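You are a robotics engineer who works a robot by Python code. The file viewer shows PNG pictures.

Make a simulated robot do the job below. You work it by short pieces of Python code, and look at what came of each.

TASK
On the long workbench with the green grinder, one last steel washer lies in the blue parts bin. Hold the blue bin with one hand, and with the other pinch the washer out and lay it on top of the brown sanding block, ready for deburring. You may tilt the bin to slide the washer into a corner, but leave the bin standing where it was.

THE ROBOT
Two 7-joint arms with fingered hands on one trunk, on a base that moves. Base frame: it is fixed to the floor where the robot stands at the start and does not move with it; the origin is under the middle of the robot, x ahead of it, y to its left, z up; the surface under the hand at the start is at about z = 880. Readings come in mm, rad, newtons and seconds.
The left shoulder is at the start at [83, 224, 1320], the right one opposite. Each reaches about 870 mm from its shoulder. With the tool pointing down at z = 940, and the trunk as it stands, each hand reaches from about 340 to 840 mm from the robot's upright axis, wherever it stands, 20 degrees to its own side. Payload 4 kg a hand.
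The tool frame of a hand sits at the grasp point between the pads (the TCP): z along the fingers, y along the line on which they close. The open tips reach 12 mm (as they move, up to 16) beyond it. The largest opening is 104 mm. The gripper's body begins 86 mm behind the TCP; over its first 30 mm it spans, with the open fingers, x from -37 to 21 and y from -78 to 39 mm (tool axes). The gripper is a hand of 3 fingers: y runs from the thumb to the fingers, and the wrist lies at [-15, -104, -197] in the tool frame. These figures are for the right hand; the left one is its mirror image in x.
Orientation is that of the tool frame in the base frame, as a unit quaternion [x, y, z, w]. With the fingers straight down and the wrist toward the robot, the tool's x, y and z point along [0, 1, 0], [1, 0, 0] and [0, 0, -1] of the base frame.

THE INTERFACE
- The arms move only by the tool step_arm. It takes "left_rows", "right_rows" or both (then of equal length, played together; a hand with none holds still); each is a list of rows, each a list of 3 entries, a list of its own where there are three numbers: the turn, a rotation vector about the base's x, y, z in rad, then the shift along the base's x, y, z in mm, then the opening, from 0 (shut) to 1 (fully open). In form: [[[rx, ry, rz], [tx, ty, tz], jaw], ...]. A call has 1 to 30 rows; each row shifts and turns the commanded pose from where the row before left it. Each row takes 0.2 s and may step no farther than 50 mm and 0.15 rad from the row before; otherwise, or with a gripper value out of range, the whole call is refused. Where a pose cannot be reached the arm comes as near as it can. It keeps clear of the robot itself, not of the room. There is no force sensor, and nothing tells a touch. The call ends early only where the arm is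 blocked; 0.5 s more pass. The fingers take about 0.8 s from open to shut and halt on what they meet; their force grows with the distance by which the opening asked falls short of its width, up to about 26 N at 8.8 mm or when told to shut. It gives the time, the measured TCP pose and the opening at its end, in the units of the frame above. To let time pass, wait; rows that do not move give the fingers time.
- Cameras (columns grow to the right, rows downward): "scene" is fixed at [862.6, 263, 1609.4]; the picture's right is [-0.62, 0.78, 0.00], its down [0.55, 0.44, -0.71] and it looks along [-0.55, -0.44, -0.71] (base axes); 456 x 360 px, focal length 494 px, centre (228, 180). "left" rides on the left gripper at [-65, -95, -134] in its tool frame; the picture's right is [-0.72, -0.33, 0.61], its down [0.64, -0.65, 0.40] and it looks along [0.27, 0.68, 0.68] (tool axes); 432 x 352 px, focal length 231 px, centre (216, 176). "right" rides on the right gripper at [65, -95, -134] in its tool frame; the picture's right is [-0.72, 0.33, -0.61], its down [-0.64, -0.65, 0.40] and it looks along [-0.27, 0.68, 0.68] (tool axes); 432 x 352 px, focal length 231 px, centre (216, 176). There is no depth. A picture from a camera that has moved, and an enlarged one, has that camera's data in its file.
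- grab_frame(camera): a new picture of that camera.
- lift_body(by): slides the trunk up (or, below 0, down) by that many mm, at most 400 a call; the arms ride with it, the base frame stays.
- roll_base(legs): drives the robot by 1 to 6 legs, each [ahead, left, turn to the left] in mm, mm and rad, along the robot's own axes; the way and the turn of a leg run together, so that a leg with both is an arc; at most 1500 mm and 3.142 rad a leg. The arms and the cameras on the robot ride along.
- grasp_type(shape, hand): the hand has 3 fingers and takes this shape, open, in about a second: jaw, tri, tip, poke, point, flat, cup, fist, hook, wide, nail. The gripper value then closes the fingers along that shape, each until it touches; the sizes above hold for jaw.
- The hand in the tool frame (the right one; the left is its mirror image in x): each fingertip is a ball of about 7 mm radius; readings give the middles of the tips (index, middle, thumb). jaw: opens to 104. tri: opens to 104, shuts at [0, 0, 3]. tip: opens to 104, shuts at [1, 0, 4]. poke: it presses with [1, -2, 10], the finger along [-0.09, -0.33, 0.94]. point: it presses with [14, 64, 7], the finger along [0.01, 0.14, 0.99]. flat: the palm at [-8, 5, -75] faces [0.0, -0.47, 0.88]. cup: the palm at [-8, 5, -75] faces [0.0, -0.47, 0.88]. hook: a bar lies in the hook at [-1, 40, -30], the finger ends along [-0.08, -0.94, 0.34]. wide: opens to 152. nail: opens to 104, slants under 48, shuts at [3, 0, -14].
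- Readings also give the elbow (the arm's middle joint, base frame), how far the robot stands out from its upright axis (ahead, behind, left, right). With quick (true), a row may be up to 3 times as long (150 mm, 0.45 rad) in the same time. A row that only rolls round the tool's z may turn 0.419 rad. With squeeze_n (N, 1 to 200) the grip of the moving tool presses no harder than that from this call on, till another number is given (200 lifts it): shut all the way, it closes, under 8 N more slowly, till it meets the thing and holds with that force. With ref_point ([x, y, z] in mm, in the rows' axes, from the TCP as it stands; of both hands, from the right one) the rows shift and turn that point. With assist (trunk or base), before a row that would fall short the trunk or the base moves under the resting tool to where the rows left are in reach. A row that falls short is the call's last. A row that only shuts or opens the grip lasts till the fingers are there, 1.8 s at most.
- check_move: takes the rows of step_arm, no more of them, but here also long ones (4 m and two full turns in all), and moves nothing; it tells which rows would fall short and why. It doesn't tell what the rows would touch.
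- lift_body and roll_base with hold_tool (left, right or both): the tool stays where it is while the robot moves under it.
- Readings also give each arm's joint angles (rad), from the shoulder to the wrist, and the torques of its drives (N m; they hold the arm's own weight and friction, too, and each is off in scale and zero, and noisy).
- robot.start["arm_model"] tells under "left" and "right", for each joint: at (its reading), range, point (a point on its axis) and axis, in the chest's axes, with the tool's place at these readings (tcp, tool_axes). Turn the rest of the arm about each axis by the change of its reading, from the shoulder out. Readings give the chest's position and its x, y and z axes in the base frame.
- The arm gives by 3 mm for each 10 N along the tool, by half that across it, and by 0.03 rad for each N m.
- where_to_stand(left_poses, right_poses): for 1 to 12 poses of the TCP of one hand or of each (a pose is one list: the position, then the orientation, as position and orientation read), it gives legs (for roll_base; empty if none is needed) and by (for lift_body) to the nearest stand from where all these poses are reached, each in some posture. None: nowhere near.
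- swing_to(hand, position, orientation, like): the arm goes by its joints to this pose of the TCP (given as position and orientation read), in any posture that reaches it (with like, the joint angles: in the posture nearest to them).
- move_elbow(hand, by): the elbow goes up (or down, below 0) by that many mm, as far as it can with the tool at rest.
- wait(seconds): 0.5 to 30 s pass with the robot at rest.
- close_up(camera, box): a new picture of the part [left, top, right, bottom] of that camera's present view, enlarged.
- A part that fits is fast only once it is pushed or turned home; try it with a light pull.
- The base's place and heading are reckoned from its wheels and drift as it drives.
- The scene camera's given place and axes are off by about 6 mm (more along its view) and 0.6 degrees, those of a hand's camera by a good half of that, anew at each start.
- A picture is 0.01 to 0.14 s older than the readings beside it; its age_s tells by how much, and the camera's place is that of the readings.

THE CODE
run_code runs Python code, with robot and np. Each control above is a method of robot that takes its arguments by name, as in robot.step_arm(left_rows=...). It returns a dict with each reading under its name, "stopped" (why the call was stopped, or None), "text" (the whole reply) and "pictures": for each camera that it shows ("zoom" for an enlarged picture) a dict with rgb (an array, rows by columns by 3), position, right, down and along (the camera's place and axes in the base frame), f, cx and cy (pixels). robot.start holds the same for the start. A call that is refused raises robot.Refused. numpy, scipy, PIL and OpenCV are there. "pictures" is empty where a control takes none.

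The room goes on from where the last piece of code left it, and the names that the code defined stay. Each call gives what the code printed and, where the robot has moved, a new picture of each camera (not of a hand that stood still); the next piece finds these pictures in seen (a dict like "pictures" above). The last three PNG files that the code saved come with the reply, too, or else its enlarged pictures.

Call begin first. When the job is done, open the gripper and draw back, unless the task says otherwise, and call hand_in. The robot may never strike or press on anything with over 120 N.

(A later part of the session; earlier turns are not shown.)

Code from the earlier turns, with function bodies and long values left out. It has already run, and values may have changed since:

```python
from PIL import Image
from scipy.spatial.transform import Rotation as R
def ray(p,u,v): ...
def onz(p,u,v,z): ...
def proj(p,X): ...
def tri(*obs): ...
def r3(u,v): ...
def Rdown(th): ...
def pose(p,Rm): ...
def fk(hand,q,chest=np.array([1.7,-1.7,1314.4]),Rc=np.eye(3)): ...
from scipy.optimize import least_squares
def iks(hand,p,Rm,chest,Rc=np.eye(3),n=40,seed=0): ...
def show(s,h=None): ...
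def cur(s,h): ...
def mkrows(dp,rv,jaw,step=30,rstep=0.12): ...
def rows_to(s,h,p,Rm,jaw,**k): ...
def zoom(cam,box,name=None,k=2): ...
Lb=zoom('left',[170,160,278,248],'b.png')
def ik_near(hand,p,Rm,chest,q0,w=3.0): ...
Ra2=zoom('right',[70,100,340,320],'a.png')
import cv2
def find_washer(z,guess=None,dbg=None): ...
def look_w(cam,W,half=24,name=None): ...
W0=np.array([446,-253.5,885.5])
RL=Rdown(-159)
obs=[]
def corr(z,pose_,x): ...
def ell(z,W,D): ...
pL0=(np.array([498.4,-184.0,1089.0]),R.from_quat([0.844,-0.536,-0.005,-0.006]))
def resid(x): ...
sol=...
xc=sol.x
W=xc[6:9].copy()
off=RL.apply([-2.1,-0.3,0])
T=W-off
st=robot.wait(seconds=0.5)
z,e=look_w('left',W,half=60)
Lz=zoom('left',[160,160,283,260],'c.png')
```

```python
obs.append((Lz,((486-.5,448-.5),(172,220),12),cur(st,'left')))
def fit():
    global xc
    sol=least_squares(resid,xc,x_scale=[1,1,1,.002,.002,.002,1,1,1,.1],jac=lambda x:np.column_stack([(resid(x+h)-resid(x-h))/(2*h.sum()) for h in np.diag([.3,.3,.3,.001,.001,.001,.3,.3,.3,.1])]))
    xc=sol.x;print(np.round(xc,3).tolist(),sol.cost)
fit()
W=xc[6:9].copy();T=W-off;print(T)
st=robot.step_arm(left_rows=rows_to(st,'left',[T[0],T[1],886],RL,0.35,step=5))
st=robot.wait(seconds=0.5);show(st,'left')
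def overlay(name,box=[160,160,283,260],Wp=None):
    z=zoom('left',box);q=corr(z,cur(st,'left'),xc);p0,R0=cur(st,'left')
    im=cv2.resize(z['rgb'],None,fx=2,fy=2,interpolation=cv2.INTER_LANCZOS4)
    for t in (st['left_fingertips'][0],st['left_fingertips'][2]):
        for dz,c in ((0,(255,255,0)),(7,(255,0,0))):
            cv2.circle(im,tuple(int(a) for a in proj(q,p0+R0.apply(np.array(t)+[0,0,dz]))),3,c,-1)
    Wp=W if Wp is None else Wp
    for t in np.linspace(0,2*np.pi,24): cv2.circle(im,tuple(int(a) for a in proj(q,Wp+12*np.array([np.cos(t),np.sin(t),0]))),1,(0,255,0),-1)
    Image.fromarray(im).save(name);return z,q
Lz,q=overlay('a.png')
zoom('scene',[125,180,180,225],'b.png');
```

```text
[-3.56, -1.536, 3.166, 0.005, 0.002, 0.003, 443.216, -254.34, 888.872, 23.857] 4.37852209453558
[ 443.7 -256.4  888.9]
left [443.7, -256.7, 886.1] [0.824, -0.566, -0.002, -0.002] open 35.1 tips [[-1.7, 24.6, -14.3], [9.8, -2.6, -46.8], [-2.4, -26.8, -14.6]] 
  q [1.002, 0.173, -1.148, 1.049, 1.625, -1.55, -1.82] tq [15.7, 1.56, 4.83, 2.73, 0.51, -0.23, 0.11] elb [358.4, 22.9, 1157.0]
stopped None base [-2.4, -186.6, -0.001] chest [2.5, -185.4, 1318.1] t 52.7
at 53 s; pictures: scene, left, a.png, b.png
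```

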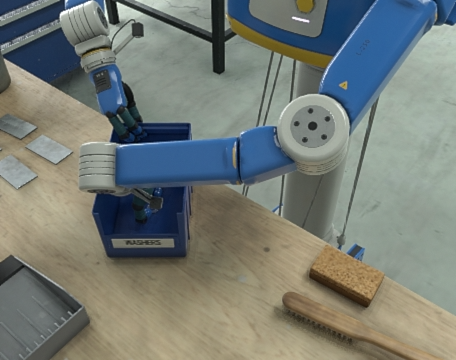

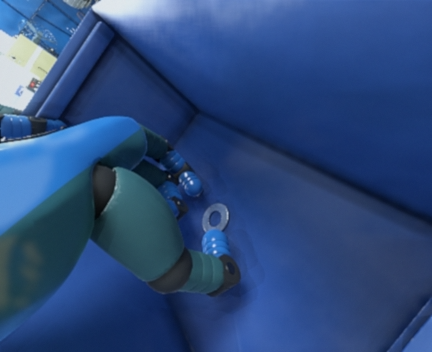

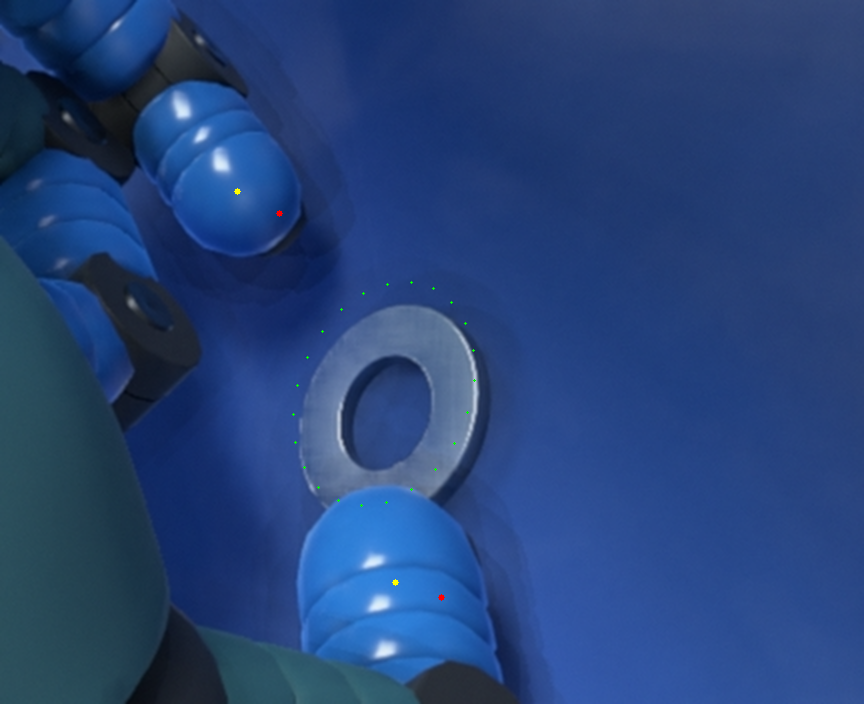

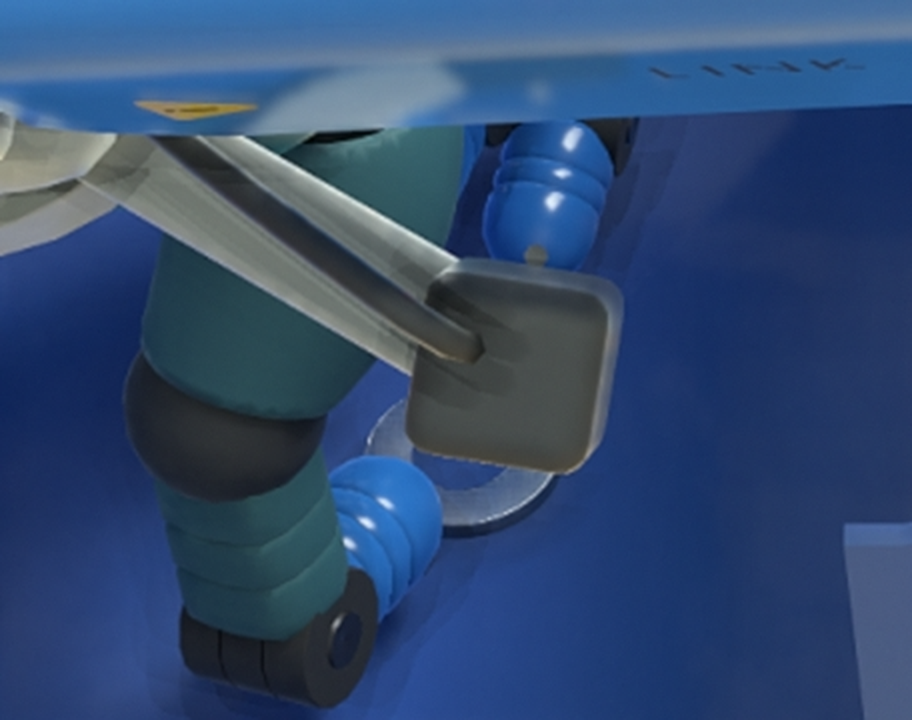

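```python
p0,R0=cur(st,'left')
for zz in (885,887,889): print(zz,R0.inv().apply(onz(q,388,412,zz)-p0))
def brief(s): print(s['left_position'],s['left_opening'],s['left_fingertips'][0],s['left_fingertips'][2],s['left_joint torques'],s['stopped'])
for i in range(3):
    st=robot.step_arm(left_rows=[[[0,0,0],[0,0,-2],0.35]]);brief(st)
Lz,q=overlay('a.png')
```

```text
885 [-0.2 -0.2  1.1]
887 [-1.2 -1.7 -0.9]
889 [-2.3 -3.2 -2.9]
[443.9, -255.7, 884.3] 35.1 [-1.7, 24.6, -14.3] [-2.4, -26.8, -14.6] [14.99, 0.31, 4.51, 2.58, 0.52, -0.17, 0.09] None
[444.5, -256.5, 881.9] 35.1 [-1.7, 24.6, -14.3] [-2.4, -26.8, -14.6] [15.92, 1.52, 4.69, 2.42, 0.54, -0.31, 0.1] None
[444.9, -255.1, 880.5] 35.1 [-1.7, 24.6, -14.3] [-2.4, -26.8, -14.6] [15.68, 0.55, 4.72, 2.37, 0.56, -0.23, 0.09] None
at 54 s; pictures: scene, left, a.png
```

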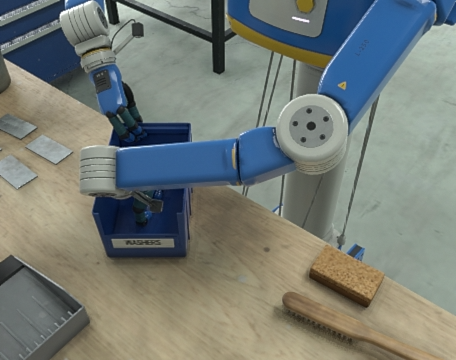

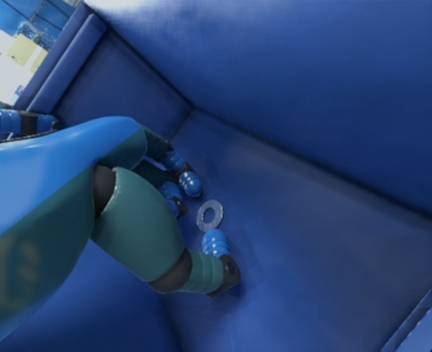

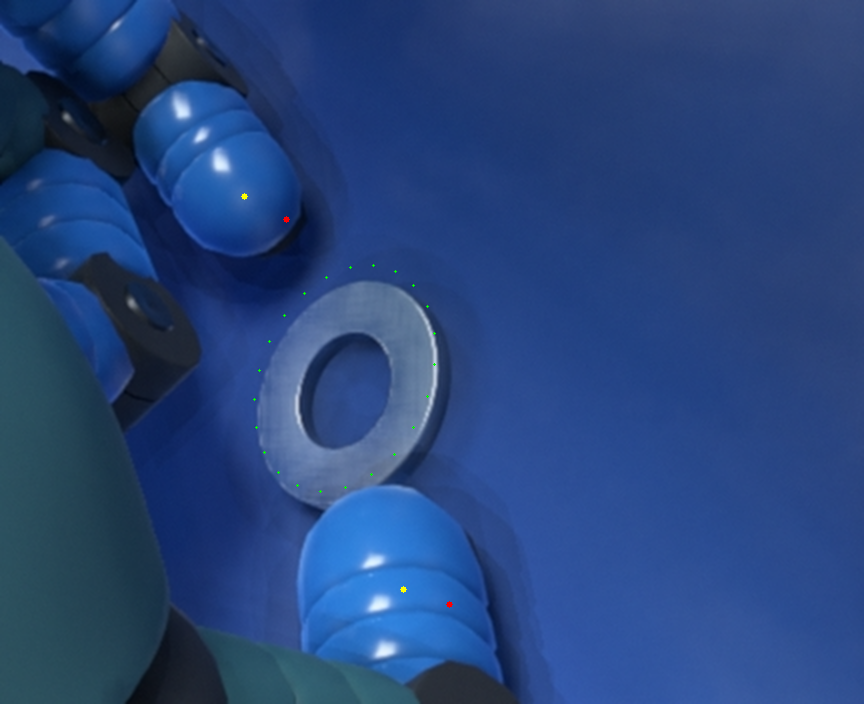

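```python
def hole(z):
    im=z['rgb'].astype(float)
    m=((im[...,0]/(im[...,2]+1)>0.5)&(im.sum(2)>170)).astype(np.uint8)
    m=cv2.morphologyEx(m,cv2.MORPH_CLOSE,np.ones((3,3),np.uint8))
    cs,hi=cv2.findContours(m,cv2.RETR_CCOMP,cv2.CHAIN_APPROX_NONE)
    for i,c in enumerate(cs):
        if hi[0][i][3]!=-1 and len(c)>80:
            e=cv2.fitEllipse(c);o=cv2.fitEllipse(cs[hi[0][i][3]])
            return np.round(np.array(e[0])*2+1,1),np.round(np.array(e[1])*2,1),np.round(np.array(o[1])*2,1)
print(hole(Lz))
for i in range(2):
    st=robot.step_arm(left_rows=[[[0,0,0],[0,0,-1.5],0.35]]);brief(st)
    Lz,q=overlay('ab'[i]+'.png');print(hole(Lz))
```

```text
(array([346.3, 390.9]), array([ 90.5, 121.9]), array([158.7, 225.4]))
[443.5, -255.1, 879.1] 35.1 [-1.7, 24.6, -14.3] [-2.4, -26.8, -14.6] [14.79, 0.85, 4.53, 2.3, 0.5, -0.19, 0.08] None
(array([345.5, 386.3]), array([ 95. , 122.4]), array([152.5, 228.1]))
[443.0, -256.6, 878.0] 35.6 [-1.7, 24.6, -14.3] [-2.4, -26.8, -14.6] [14.48, 0.58, 4.31, 1.82, 0.29, -0.18, 0.05] None
(array([339., 392.]), array([ 91.9, 124.4]), array([150.2, 230.4]))
at 55 s; pictures: scene, a.png, b.png
```

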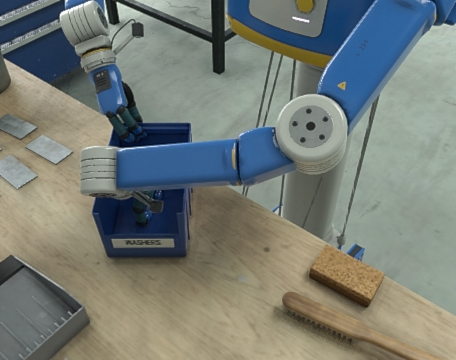

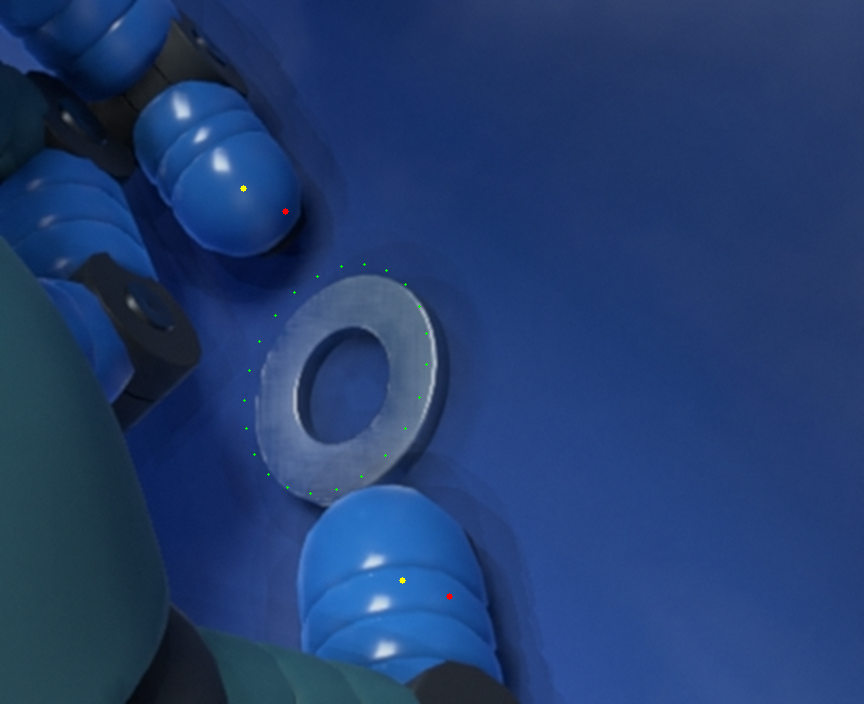

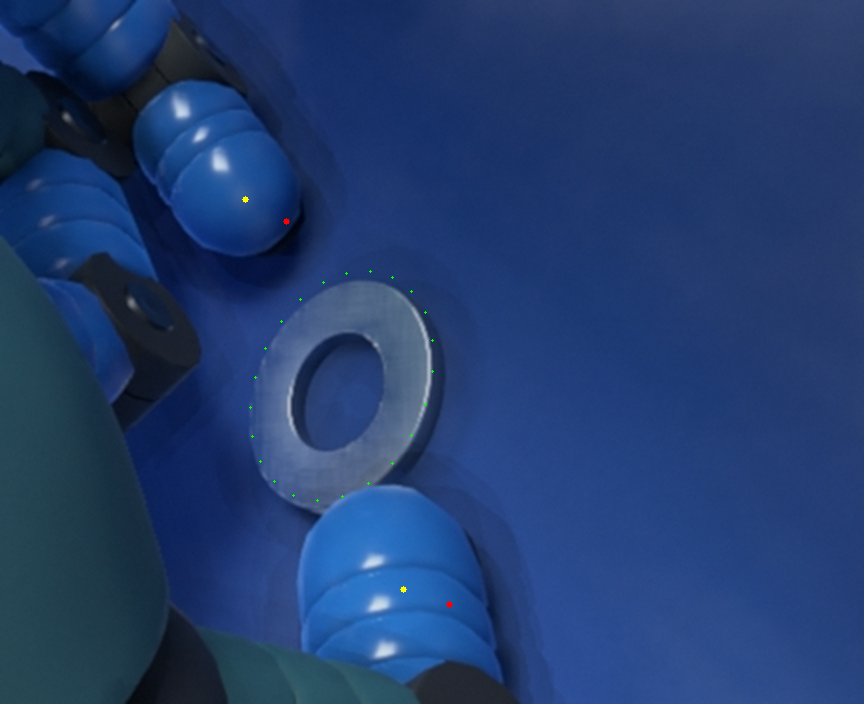

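```python
p0,R0=cur(st,'left')
for zz in (-9,-10,-11): print(zz,R0.inv().apply(onz(q,339,392,p0[2]-zz)-p0))
st=robot.step_arm(left_rows=[[[0,0,0],[0,0,-1.0],0.35]]);brief(st)
Lz,q=overlay('a.png');print(hole(Lz))
st=robot.step_arm(left_rows=[[[0,0,0],[0,0,0],0.0]],squeeze_n=5);brief(st)
st=robot.wait(seconds=0.6);brief(st)
Lz,q=overlay('b.png');print(hole(Lz))
```

```text
-9 [-0.7 -0.5 -9. ]
-10 [ -1.3  -1.3 -10. ]
-11 [ -1.8  -2.1 -11. ]
[442.0, -256.7, 876.0] 36.2 [-1.7, 24.6, -14.3] [-2.4, -26.8, -14.6] [14.13, 2.16, 3.61, 2.24, 0.23, -0.27, 0.08] None
(array([332.4, 392.9]), array([ 90.2, 125.1]), array([150.5, 236.3]))
[441.8, -256.4, 875.9] 26.0 [-1.6, 18.1, -14.7] [-2.2, -19.6, -14.9] [14.41, 1.98, 4.15, 2.2, 0.11, -0.02, 0.1] None
[441.6, -256.5, 876.0] 20.0 [-3.1, 9.7, -13.6] [-2.0, -24.5, -15.2] [14.61, 2.25, 4.27, 1.96, -0.03, -0.1, 0.07] None
None
at 57 s; pictures: scene, left, a.png, b.png
```

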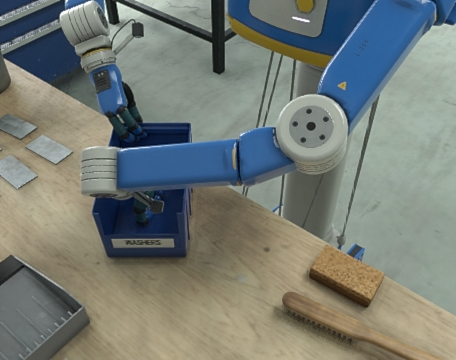

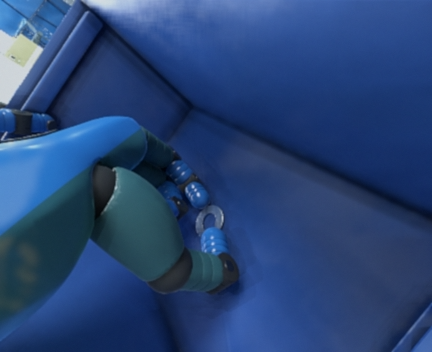

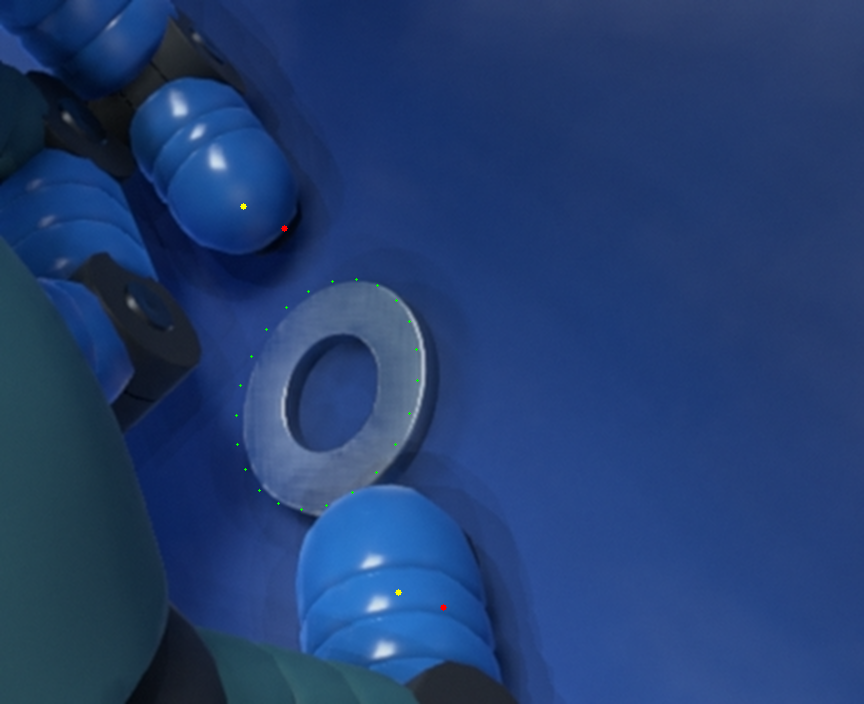

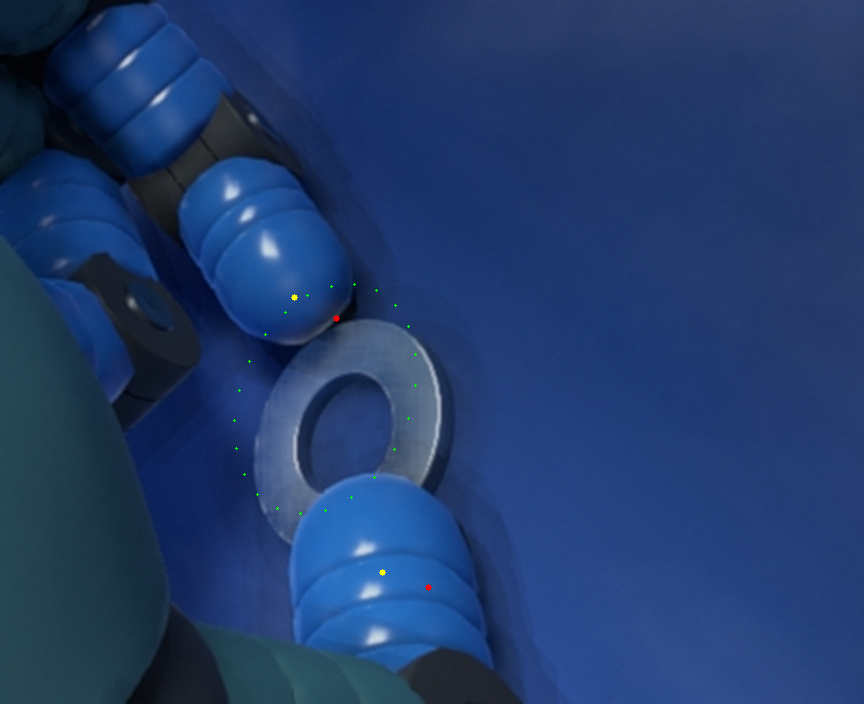

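```python
st=robot.step_arm(left_rows=[[[0,0,0],[0,0,4],0.0],[[0,0,0],[0,0,4],0.0],[[0,0,0],[0,0,8],0.0]]);brief(st)
st=robot.wait(seconds=0.6);show(st)
Lz,q=overlay('a.png')
```

```text
[443.9, -255.5, 891.4] 17.0 [-3.9, 11.7, -12.4] [-2.2, -21.8, -14.8] [15.09, 2.06, 4.51, 2.52, 0.5, -0.12, 0.14] None
left [443.4, -255.2, 890.9] [0.825, -0.566, -0.002, -0.002] open 17.0 tips [[-3.9, 11.7, -12.4], [9.2, -1.0, -57.2], [-2.2, -21.8, -14.8]] 
  q [1.002, 0.178, -1.14, 1.066, 1.623, -1.559, -1.808] tq [15.28, 1.2, 4.83, 2.47, 0.59, -0.24, 0.11] elb [358.2, 22.4, 1157.2]
right [368.3, -345.7, 982.5] [0.436, 0.874, 0.097, -0.194] open 2.6 tips [[5.3, 6.3, 3.2], [-10.4, 8.5, 3.5], [-0.1, -6.9, 2.1]] 
  q [0.08, 1.241, -0.513, 2.269, 1.351, -0.763, 0.201] tq [4.6, 9.63, 5.46, 2.7, 0.03, 0.04, -0.09] elb [111.5, -704.3, 1202.5]
stopped None base [-2.4, -186.6, -0.001] chest [1.8, -182.9, 1317.0] t 59.2
at 59 s; pictures: scene, left, a.png
```

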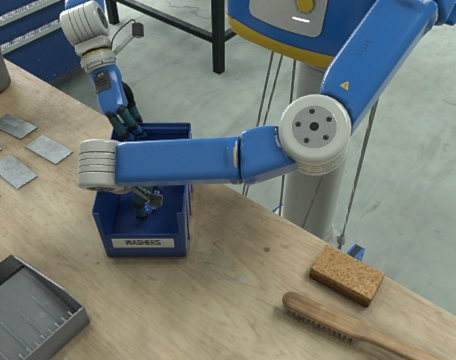

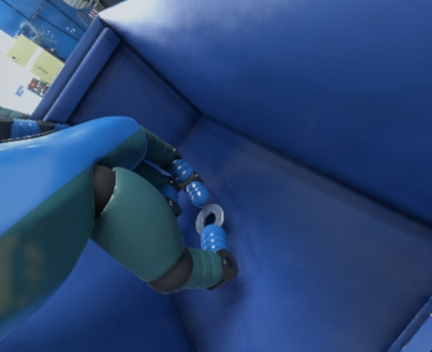

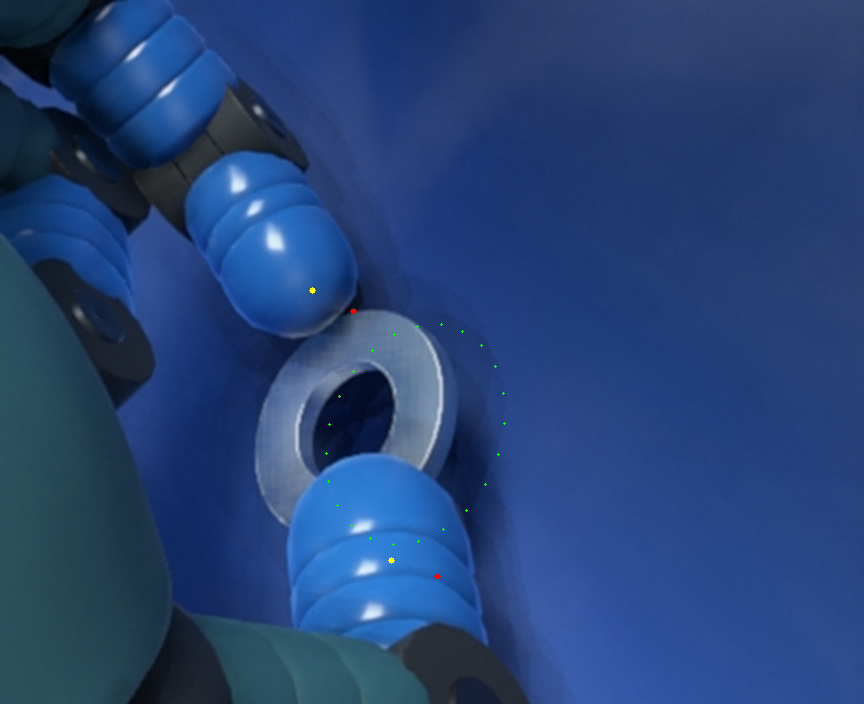

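```python
rows=mkrows([0,0,32],[0,0,0],0.0,step=8)+mkrows([12,9,32],[0,0,0],0.0,step=8)+mkrows([14,11,90],[0,0,0],0.0,step=8)
st=robot.step_arm(left_rows=rows);show(st)
Lz,q=overlay('a.png')
zoom('right',[170,30,330,160],'b.png')
rowsL=rows_to(st,'left',[359,120,1000],Rdown(-125),0.0,step=15)
print(len(rowsL),robot.check_move(left_rows=rows_to(st,'left',[440,-20,1045],Rdown(-135),0.0,step=50)+mkrows([-81,140,-60],[0,0,np.radians(25)],0,step=50)+mkrows([0,0,-90],[0,0,0],0,step=50))['text'])
```

```text
left [469.7, -236.2, 1046.0] [0.824, -0.566, -0.002, -0.001] open 17.8 tips [[-2.9, 11.3, -13.5], [9.2, -1.0, -57.2], [-1.4, -23.6, -14.1]] 
  q [1.166, 0.319, -0.979, 1.274, 1.778, -1.758, -1.616] tq [16.89, 2.59, 5.81, 1.79, 0.57, -0.17, 0.12] elb [390.0, 49.5, 1220.6]
right [368.3, -345.7, 982.5] [0.436, 0.874, 0.097, -0.194] open 2.6 tips [[5.3, 6.3, 3.2], [-10.4, 8.5, 3.5], [-0.1, -6.9, 2.1]] 
  q [0.08, 1.241, -0.513, 2.269, 1.351, -0.761, 0.199] tq [4.63, 9.64, 5.52, 2.99, 0.07, 0.13, -0.06] elb [111.5, -704.3, 1202.5]
stopped None base [-2.4, -186.6, -0.001] chest [1.8, -182.7, 1317.2] t 63.8
26 every row is in reach
left fingertips at the last pose, as now bent (base frame): [[353.0, 110.0, 909.0], [369.0, 119.0, 952.0], [366.0, 142.0, 909.0]]
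at 64 s; pictures: scene, left, a.png, b.png
```

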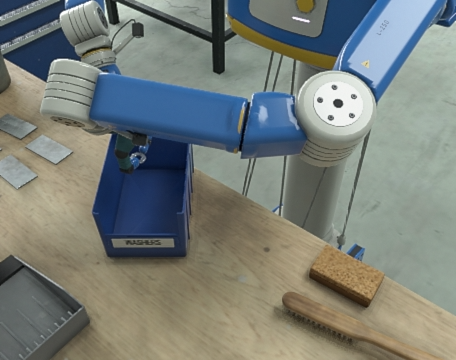

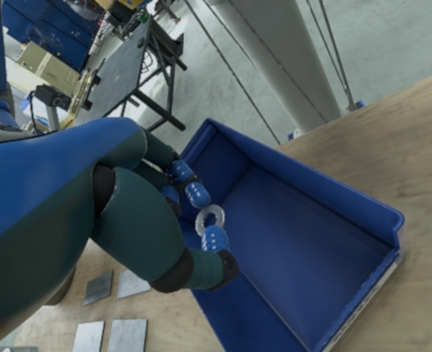

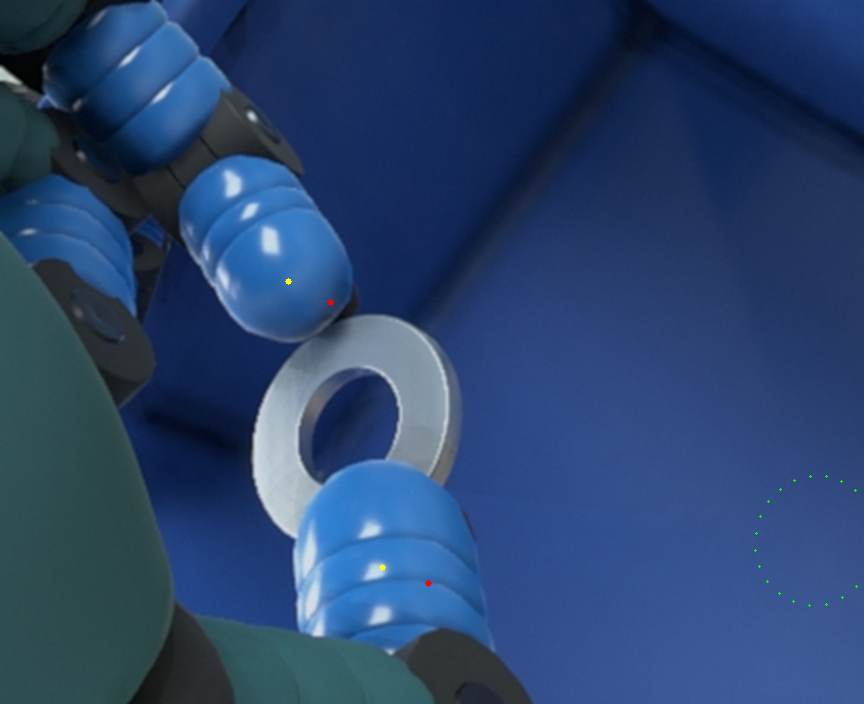

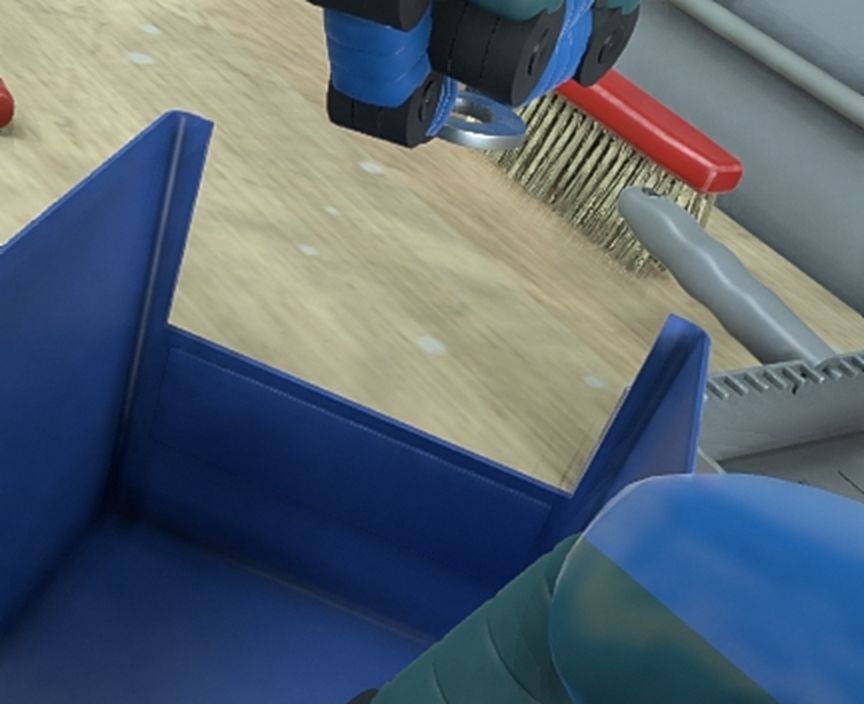

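```python
RP=Rdown(-125)
p0,R0=cur(st,'left')
rv=(RP*R0.inv()).as_rotvec()
rows=mkrows([-2,8,0],[0,0,0],0)+mkrows([-25,170,0],rv*0.5,0.0,step=18)+mkrows(np.array([362,118,965])-p0-[-27,178,0]-[-4,8,-4],rv*0.5,0.0,step=18)+mkrows([-4,8,-4],[0,0,0],0)
c=robot.check_move(left_rows=rows);print(len(rows),c['text'])
if 'every row is in reach' in c['text']:
    st=robot.step_arm(left_rows=rows);show(st)
    Lz,q=overlay('a.png',box=[130,110,330,273])
    Sc=zoom('scene',[290,210,400,320],'b.png')
    Rc_=zoom('right',[20,0,118,80],'c.png')
```

```text
24 every row is in reach
left fingertips at the last pose, as now bent (base frame): [[353.0, 110.0, 979.0], [371.0, 114.0, 1022.0], [374.0, 138.0, 979.0]]
left [362.1, 117.5, 965.0] [0.953, -0.302, 0.0, 0.002] open 17.6 tips [[-2.9, 11.1, -13.3], [9.2, -1.0, -57.2], [-1.4, -23.6, -14.1]] 
  q [0.344, 1.342, -0.661, 1.915, 1.927, -1.4, -1.733] tq [8.86, 10.88, 5.53, 1.21, 0.52, -0.14, 0.17] elb [157.2, 342.1, 1243.9]
right [368.5, -345.8, 982.2] [0.436, 0.874, 0.095, -0.193] open 2.3 tips [[5.3, 6.3, 3.2], [-11.0, 8.3, 4.0], [-0.1, -6.9, 2.1]] 
  q [0.08, 1.243, -0.51, 2.269, 1.358, -0.763, 0.199] tq [5.38, 9.08, 6.3, 3.19, 0.13, 0.6, 0.03] elb [109.7, -705.6, 1204.3]
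stopped None base [-2.5, -186.6, -0.001] chest [1.2, -182.7, 1314.7] t 69.7
at 70 s; pictures: scene, left, a.png, b.png, c.png
```

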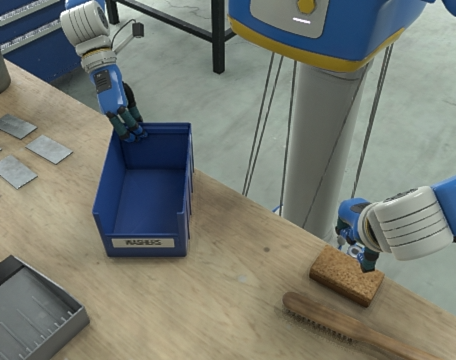

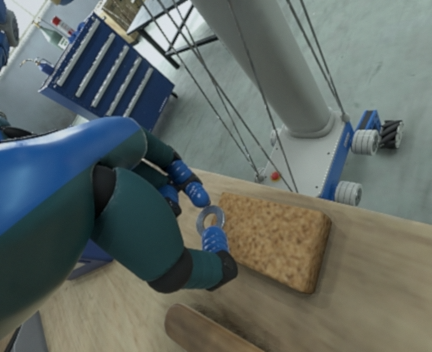

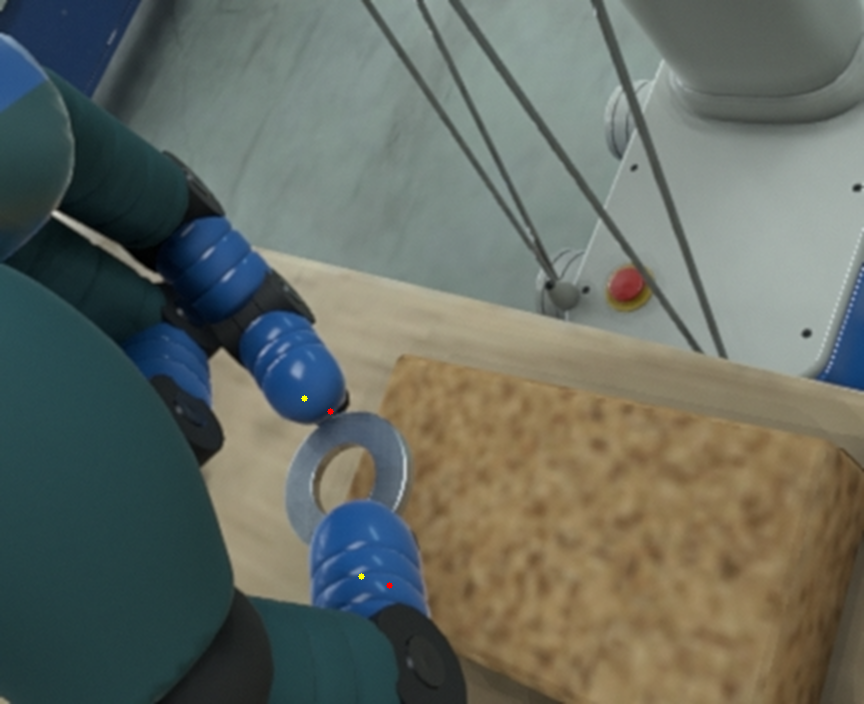

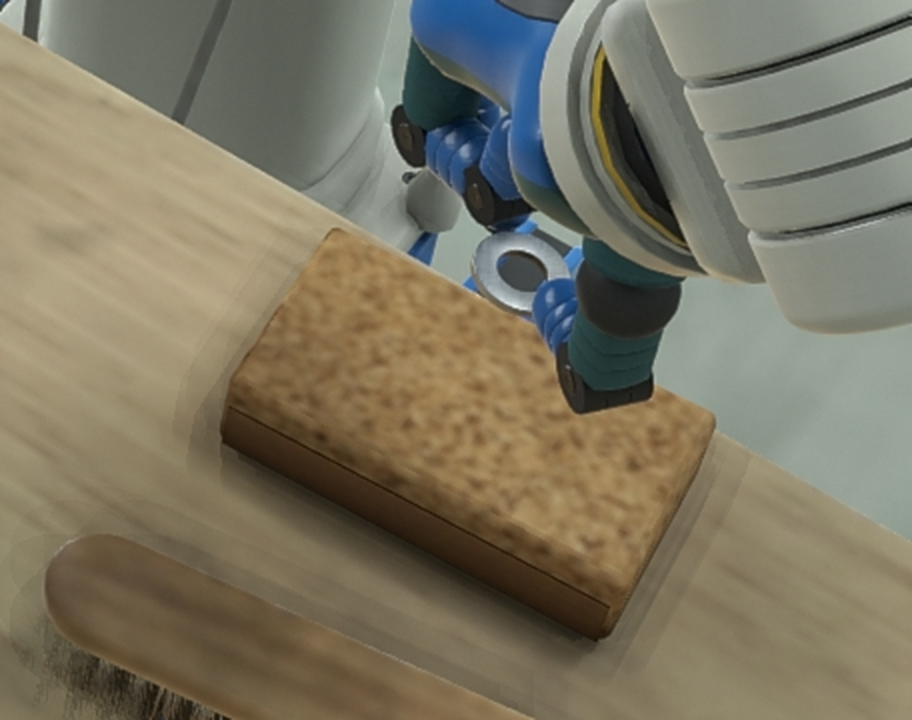

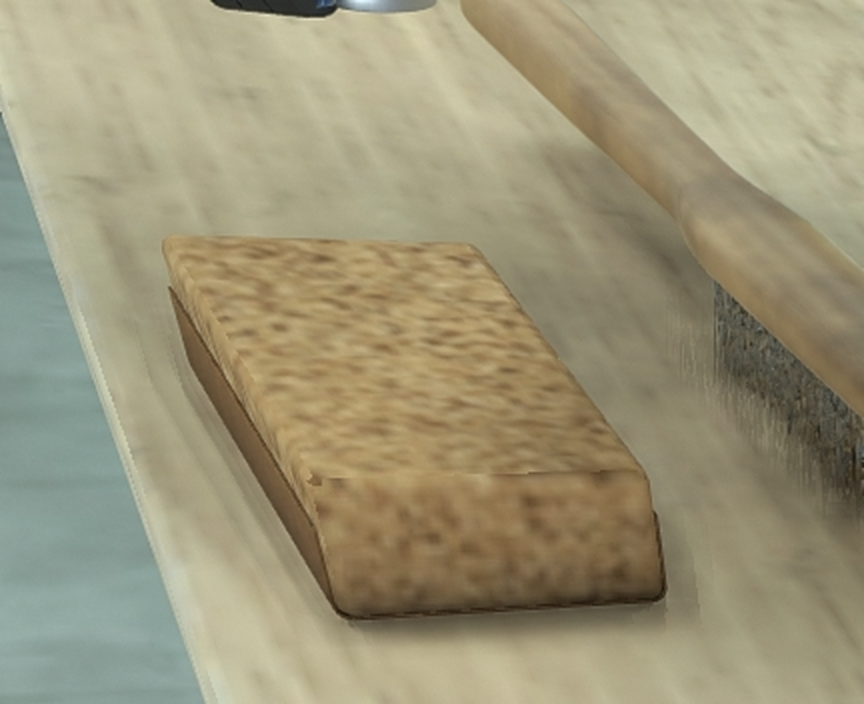

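```python
a=tri((q,401,357),(Sc,334,229));b=tri((q,828,440),(Sc,716,414));print(a,b)
print(tri((q,401,357),(Rc_,315,478)),tri((q,828,440),(Rc_,165,238)))
print([tri((Rc_,*m),(Sc,*n)) for m,n in [((315,478),(334,229)),((165,238),(716,414)),((644,470),(232,376)),((473,244),(618,575))]])
print(onz(q,401,357,908),onz(q,828,440,908))
p0,R0=cur(st,'left');print('washer',tri((q,346,482),(Sc,520,270)),p0+R0.apply([-2,-5.5,-10]))
TP=np.array([358.5,120.5,0])-RP.apply([-2,-5.5,0]);print(TP)
st=robot.step_arm(left_rows=rows_to(st,'left',[TP[0],TP[1],909],RP,0.0,step=8));show(st,'left')
Lz,q=overlay('a.png',box=[130,110,330,273])
Sc=zoom('scene',[290,210,400,320],'b.png')
Rc_=zoom('right',[35,15,103,70],'c.png')
```

```text
(array([330.9,  63.7, 909.5]), [1.2745880303985913, 1.2745880303986463]) (array([323.3, 170.6, 911.6]), [2.054263392460022, 2.0542633924599527])
(array([330.9,  62.3, 909.6]), [0.8592561590460821, 0.8592561590461694]) (array([323.2, 167.6, 909.2]), [1.287861333740625, 1.2878613337406593])
[(array([331.8,  64.3, 908.6]), [0.1815576664827357, 0.18155766648277685]), (array([323.6, 171.7, 908.2]), [1.3365453647004288, 1.336545364700465]), (array([390.5,  68. , 908.8]), [0.5229931402356938, 0.5229931402356592]), (array([382.7, 174. , 909.1]), [1.0455386579707573, 1.0455386579710093])]
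[329.8  60.9 908. ] [321.6 167.2 908. ]
washer (array([363.6, 124.2, 974.7]), [0.8038329360572048, 0.8038329360573134]) [363.6 123.2 975. ]
[357.  114.8   0. ]
left [357.8, 117.0, 908.9] [0.954, -0.299, 0.002, 0.0] open 17.6 tips [[-2.9, 12.2, -13.5], [9.2, -1.0, -57.2], [-1.4, -21.2, -15.6]] 
  q [0.305, 1.253, -0.719, 1.836, 1.827, -1.346, -1.782] tq [8.09, 10.86, 5.68, 1.54, 0.49, -0.07, 0.15] elb [157.4, 333.8, 1212.0]
stopped None base [-2.4, -186.6, -0.001] chest [1.3, -182.7, 1314.7] t 71.7
at 72 s; pictures: scene, left, a.png, b.png, c.png
```

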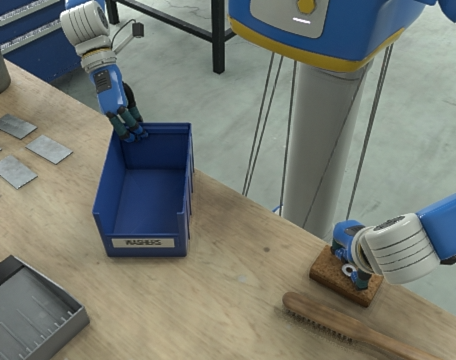

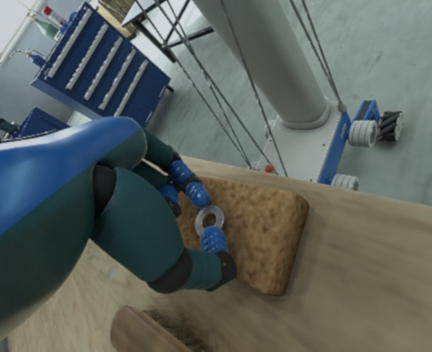

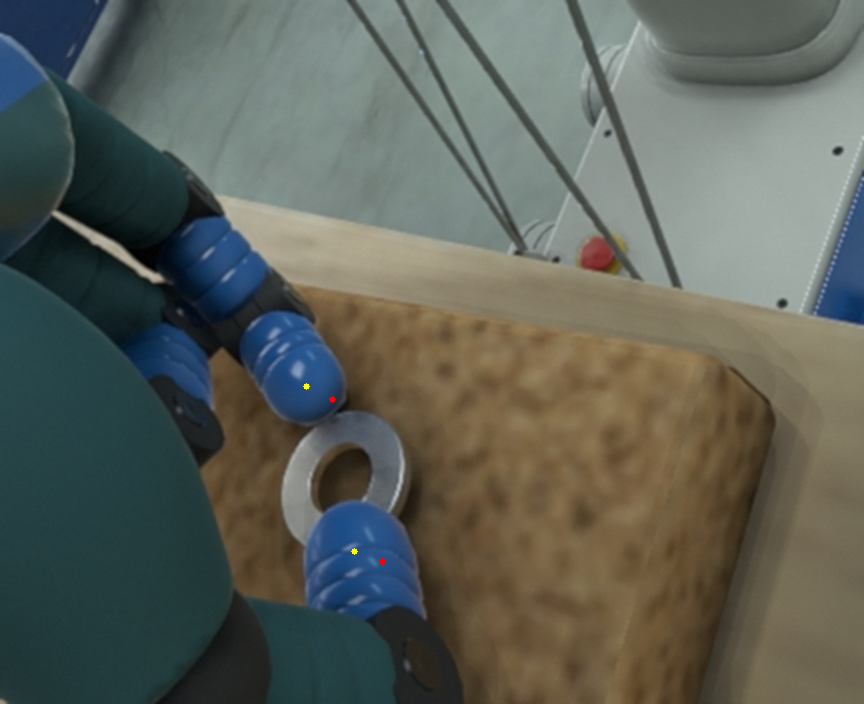

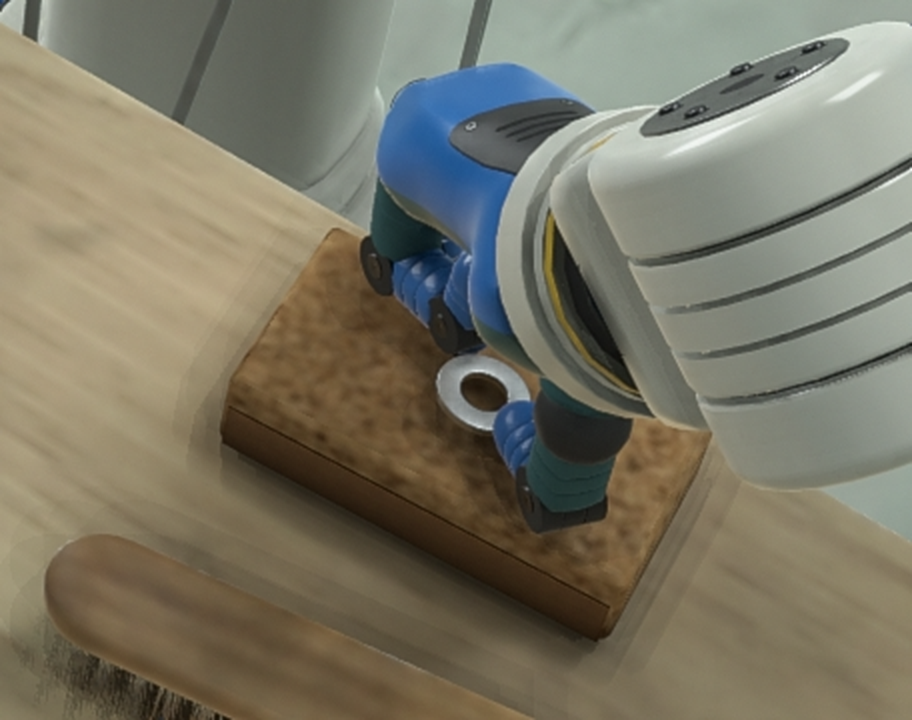

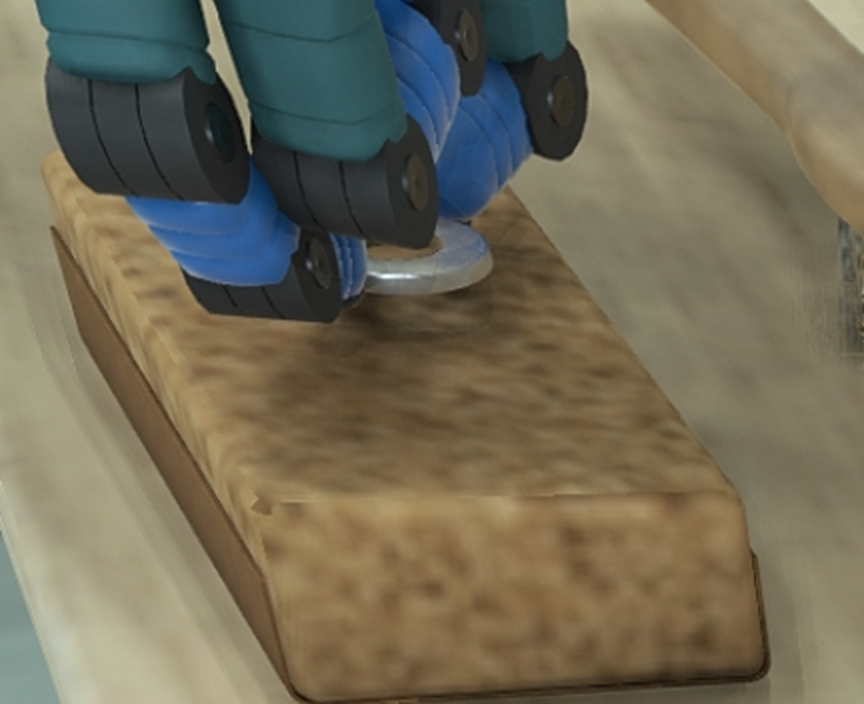

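```python
st=robot.step_arm(left_rows=[[[0,0,0],[-1,-1.5,-2.5],0.0]]*2);brief(st)
for i in range(2):
    st=robot.step_arm(left_rows=[[[0,0,0],[0,0,-1.3],0.0]]);brief(st)
Lz,q=overlay('a.png')
Rc_=zoom('right',[45,25,94,65],'c.png')
```

```text
[356.9, 113.2, 904.3] 17.6 [-2.9, 12.2, -13.5] [-1.4, -21.2, -15.6] [8.07, 10.61, 5.65, 1.14, 0.47, -0.11, 0.07] None
[356.6, 113.2, 903.9] 17.8 [-2.6, 10.6, -14.3] [-1.4, -21.2, -15.6] [7.07, 10.66, 4.52, 1.28, 0.26, -0.1, 0.06] None
[355.9, 112.7, 903.2] 17.9 [-2.6, 10.6, -14.3] [-1.4, -21.2, -15.6] [7.33, 9.62, 4.23, 1.05, 0.1, 0.08, 0.01] None
at 73 s; pictures: scene, left, a.png, c.png
```

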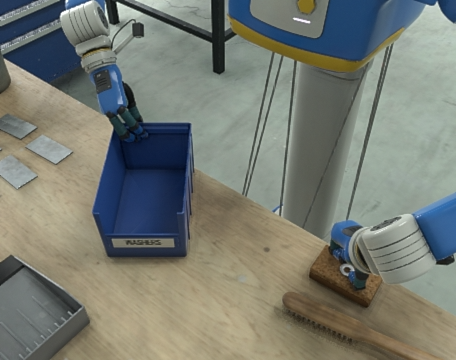

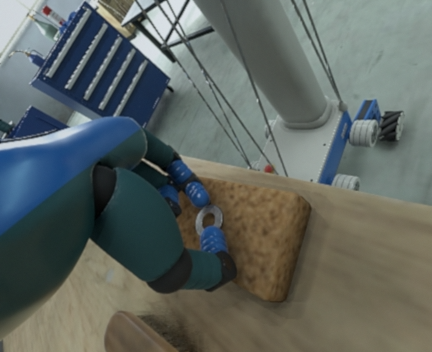

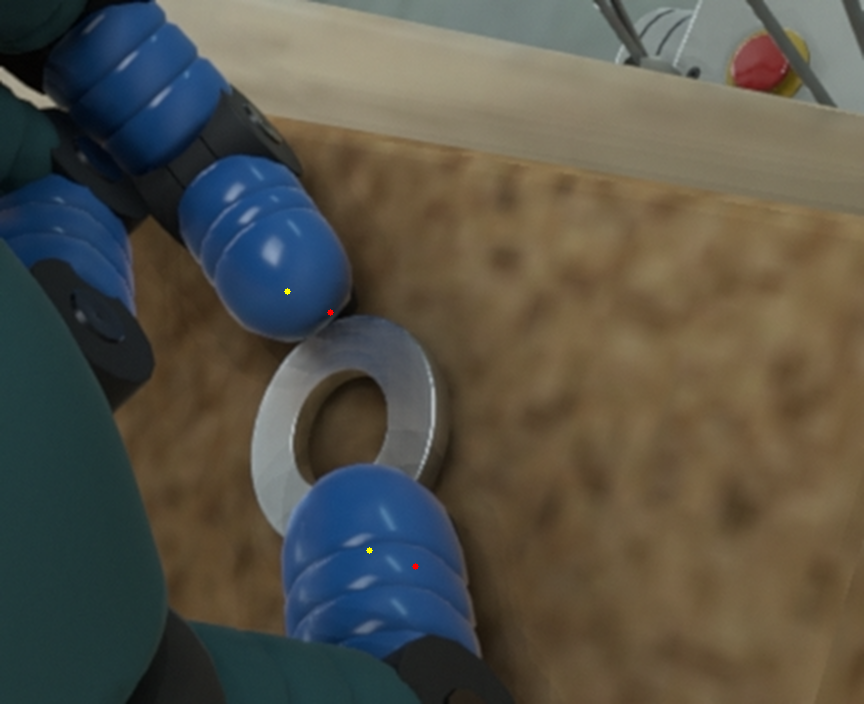

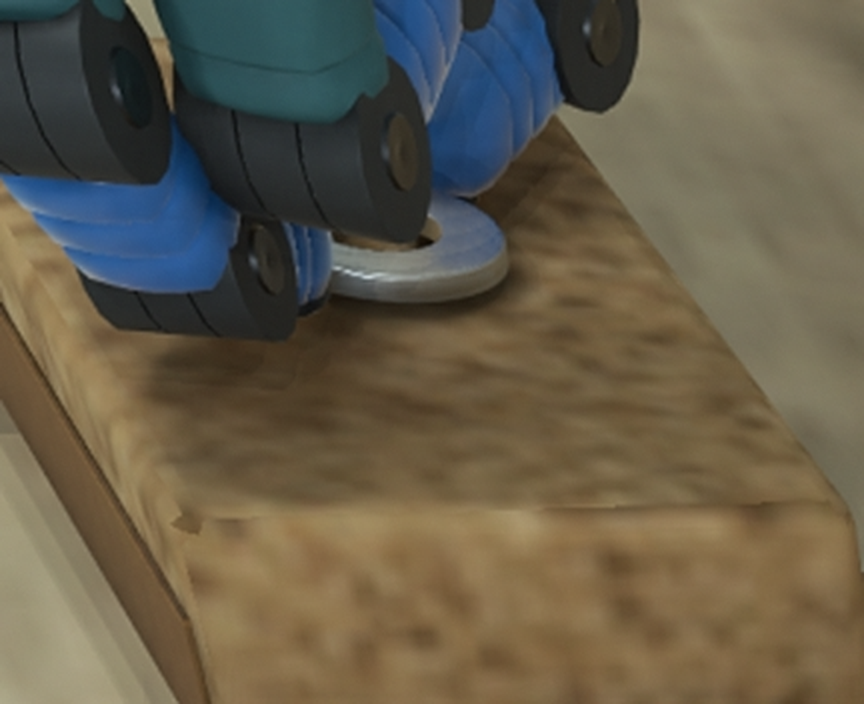

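```python
st=robot.step_arm(left_rows=[[[0,0,0],[0,0,1.5],0.0]]);brief(st)
st=robot.step_arm(left_rows=[[[0,0,0],[0,0,0],j] for j in (0.2,0.27,0.33,0.38)]);brief(st)
Lz,q=overlay('a.png')
st=robot.step_arm(left_rows=mkrows([0,0,24],[0,0,0],0.38,step=6)+mkrows([0,0,90],[0,0,0],0.38,step=20));show(st)
Sc=zoom('scene',[290,210,400,320],'b.png')
Rc_=zoom('right',[35,15,103,70],'c.png')
```

```text
[356.0, 112.8, 904.0] 17.7 [-2.6, 10.6, -14.3] [-1.4, -21.2, -15.6] [8.13, 10.75, 5.95, 1.92, 0.43, -0.08, 0.15] None
[356.3, 112.7, 903.6] 41.4 [-2.1, 26.2, -15.3] [-1.9, -26.3, -15.3] [8.12, 10.65, 5.67, 1.21, 0.49, -0.1, 0.1] None
left [354.7, 112.0, 1016.2] [0.954, -0.299, 0.002, -0.001] open 40.0 tips [[-2.3, 27.6, -14.1], [9.0, -4.1, -47.1], [-0.6, -27.2, -15.6]] 
  q [0.353, 1.433, -0.586, 2.018, 2.011, -1.415, -1.66] tq [9.1, 10.8, 6.37, 0.37, 0.63, -0.18, 0.14] elb [152.3, 347.3, 1272.1]
right [368.5, -345.6, 981.9] [0.436, 0.873, 0.096, -0.195] open 3.0 tips [[5.9, 5.5, 2.7], [-11.5, 7.8, 2.9], [0.3, -7.3, 1.2]] 
  q [0.08, 1.239, -0.513, 2.265, 1.354, -0.761, 0.195] tq [5.3, 9.33, 6.39, 3.37, 0.24, 0.46, 0.05] elb [112.7, -703.5, 1200.5]
stopped None base [-2.4, -186.6, -0.001] chest [1.2, -183.1, 1317.2] t 77.9
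at 78 s; pictures: scene, left, a.png, b.png, c.png
```

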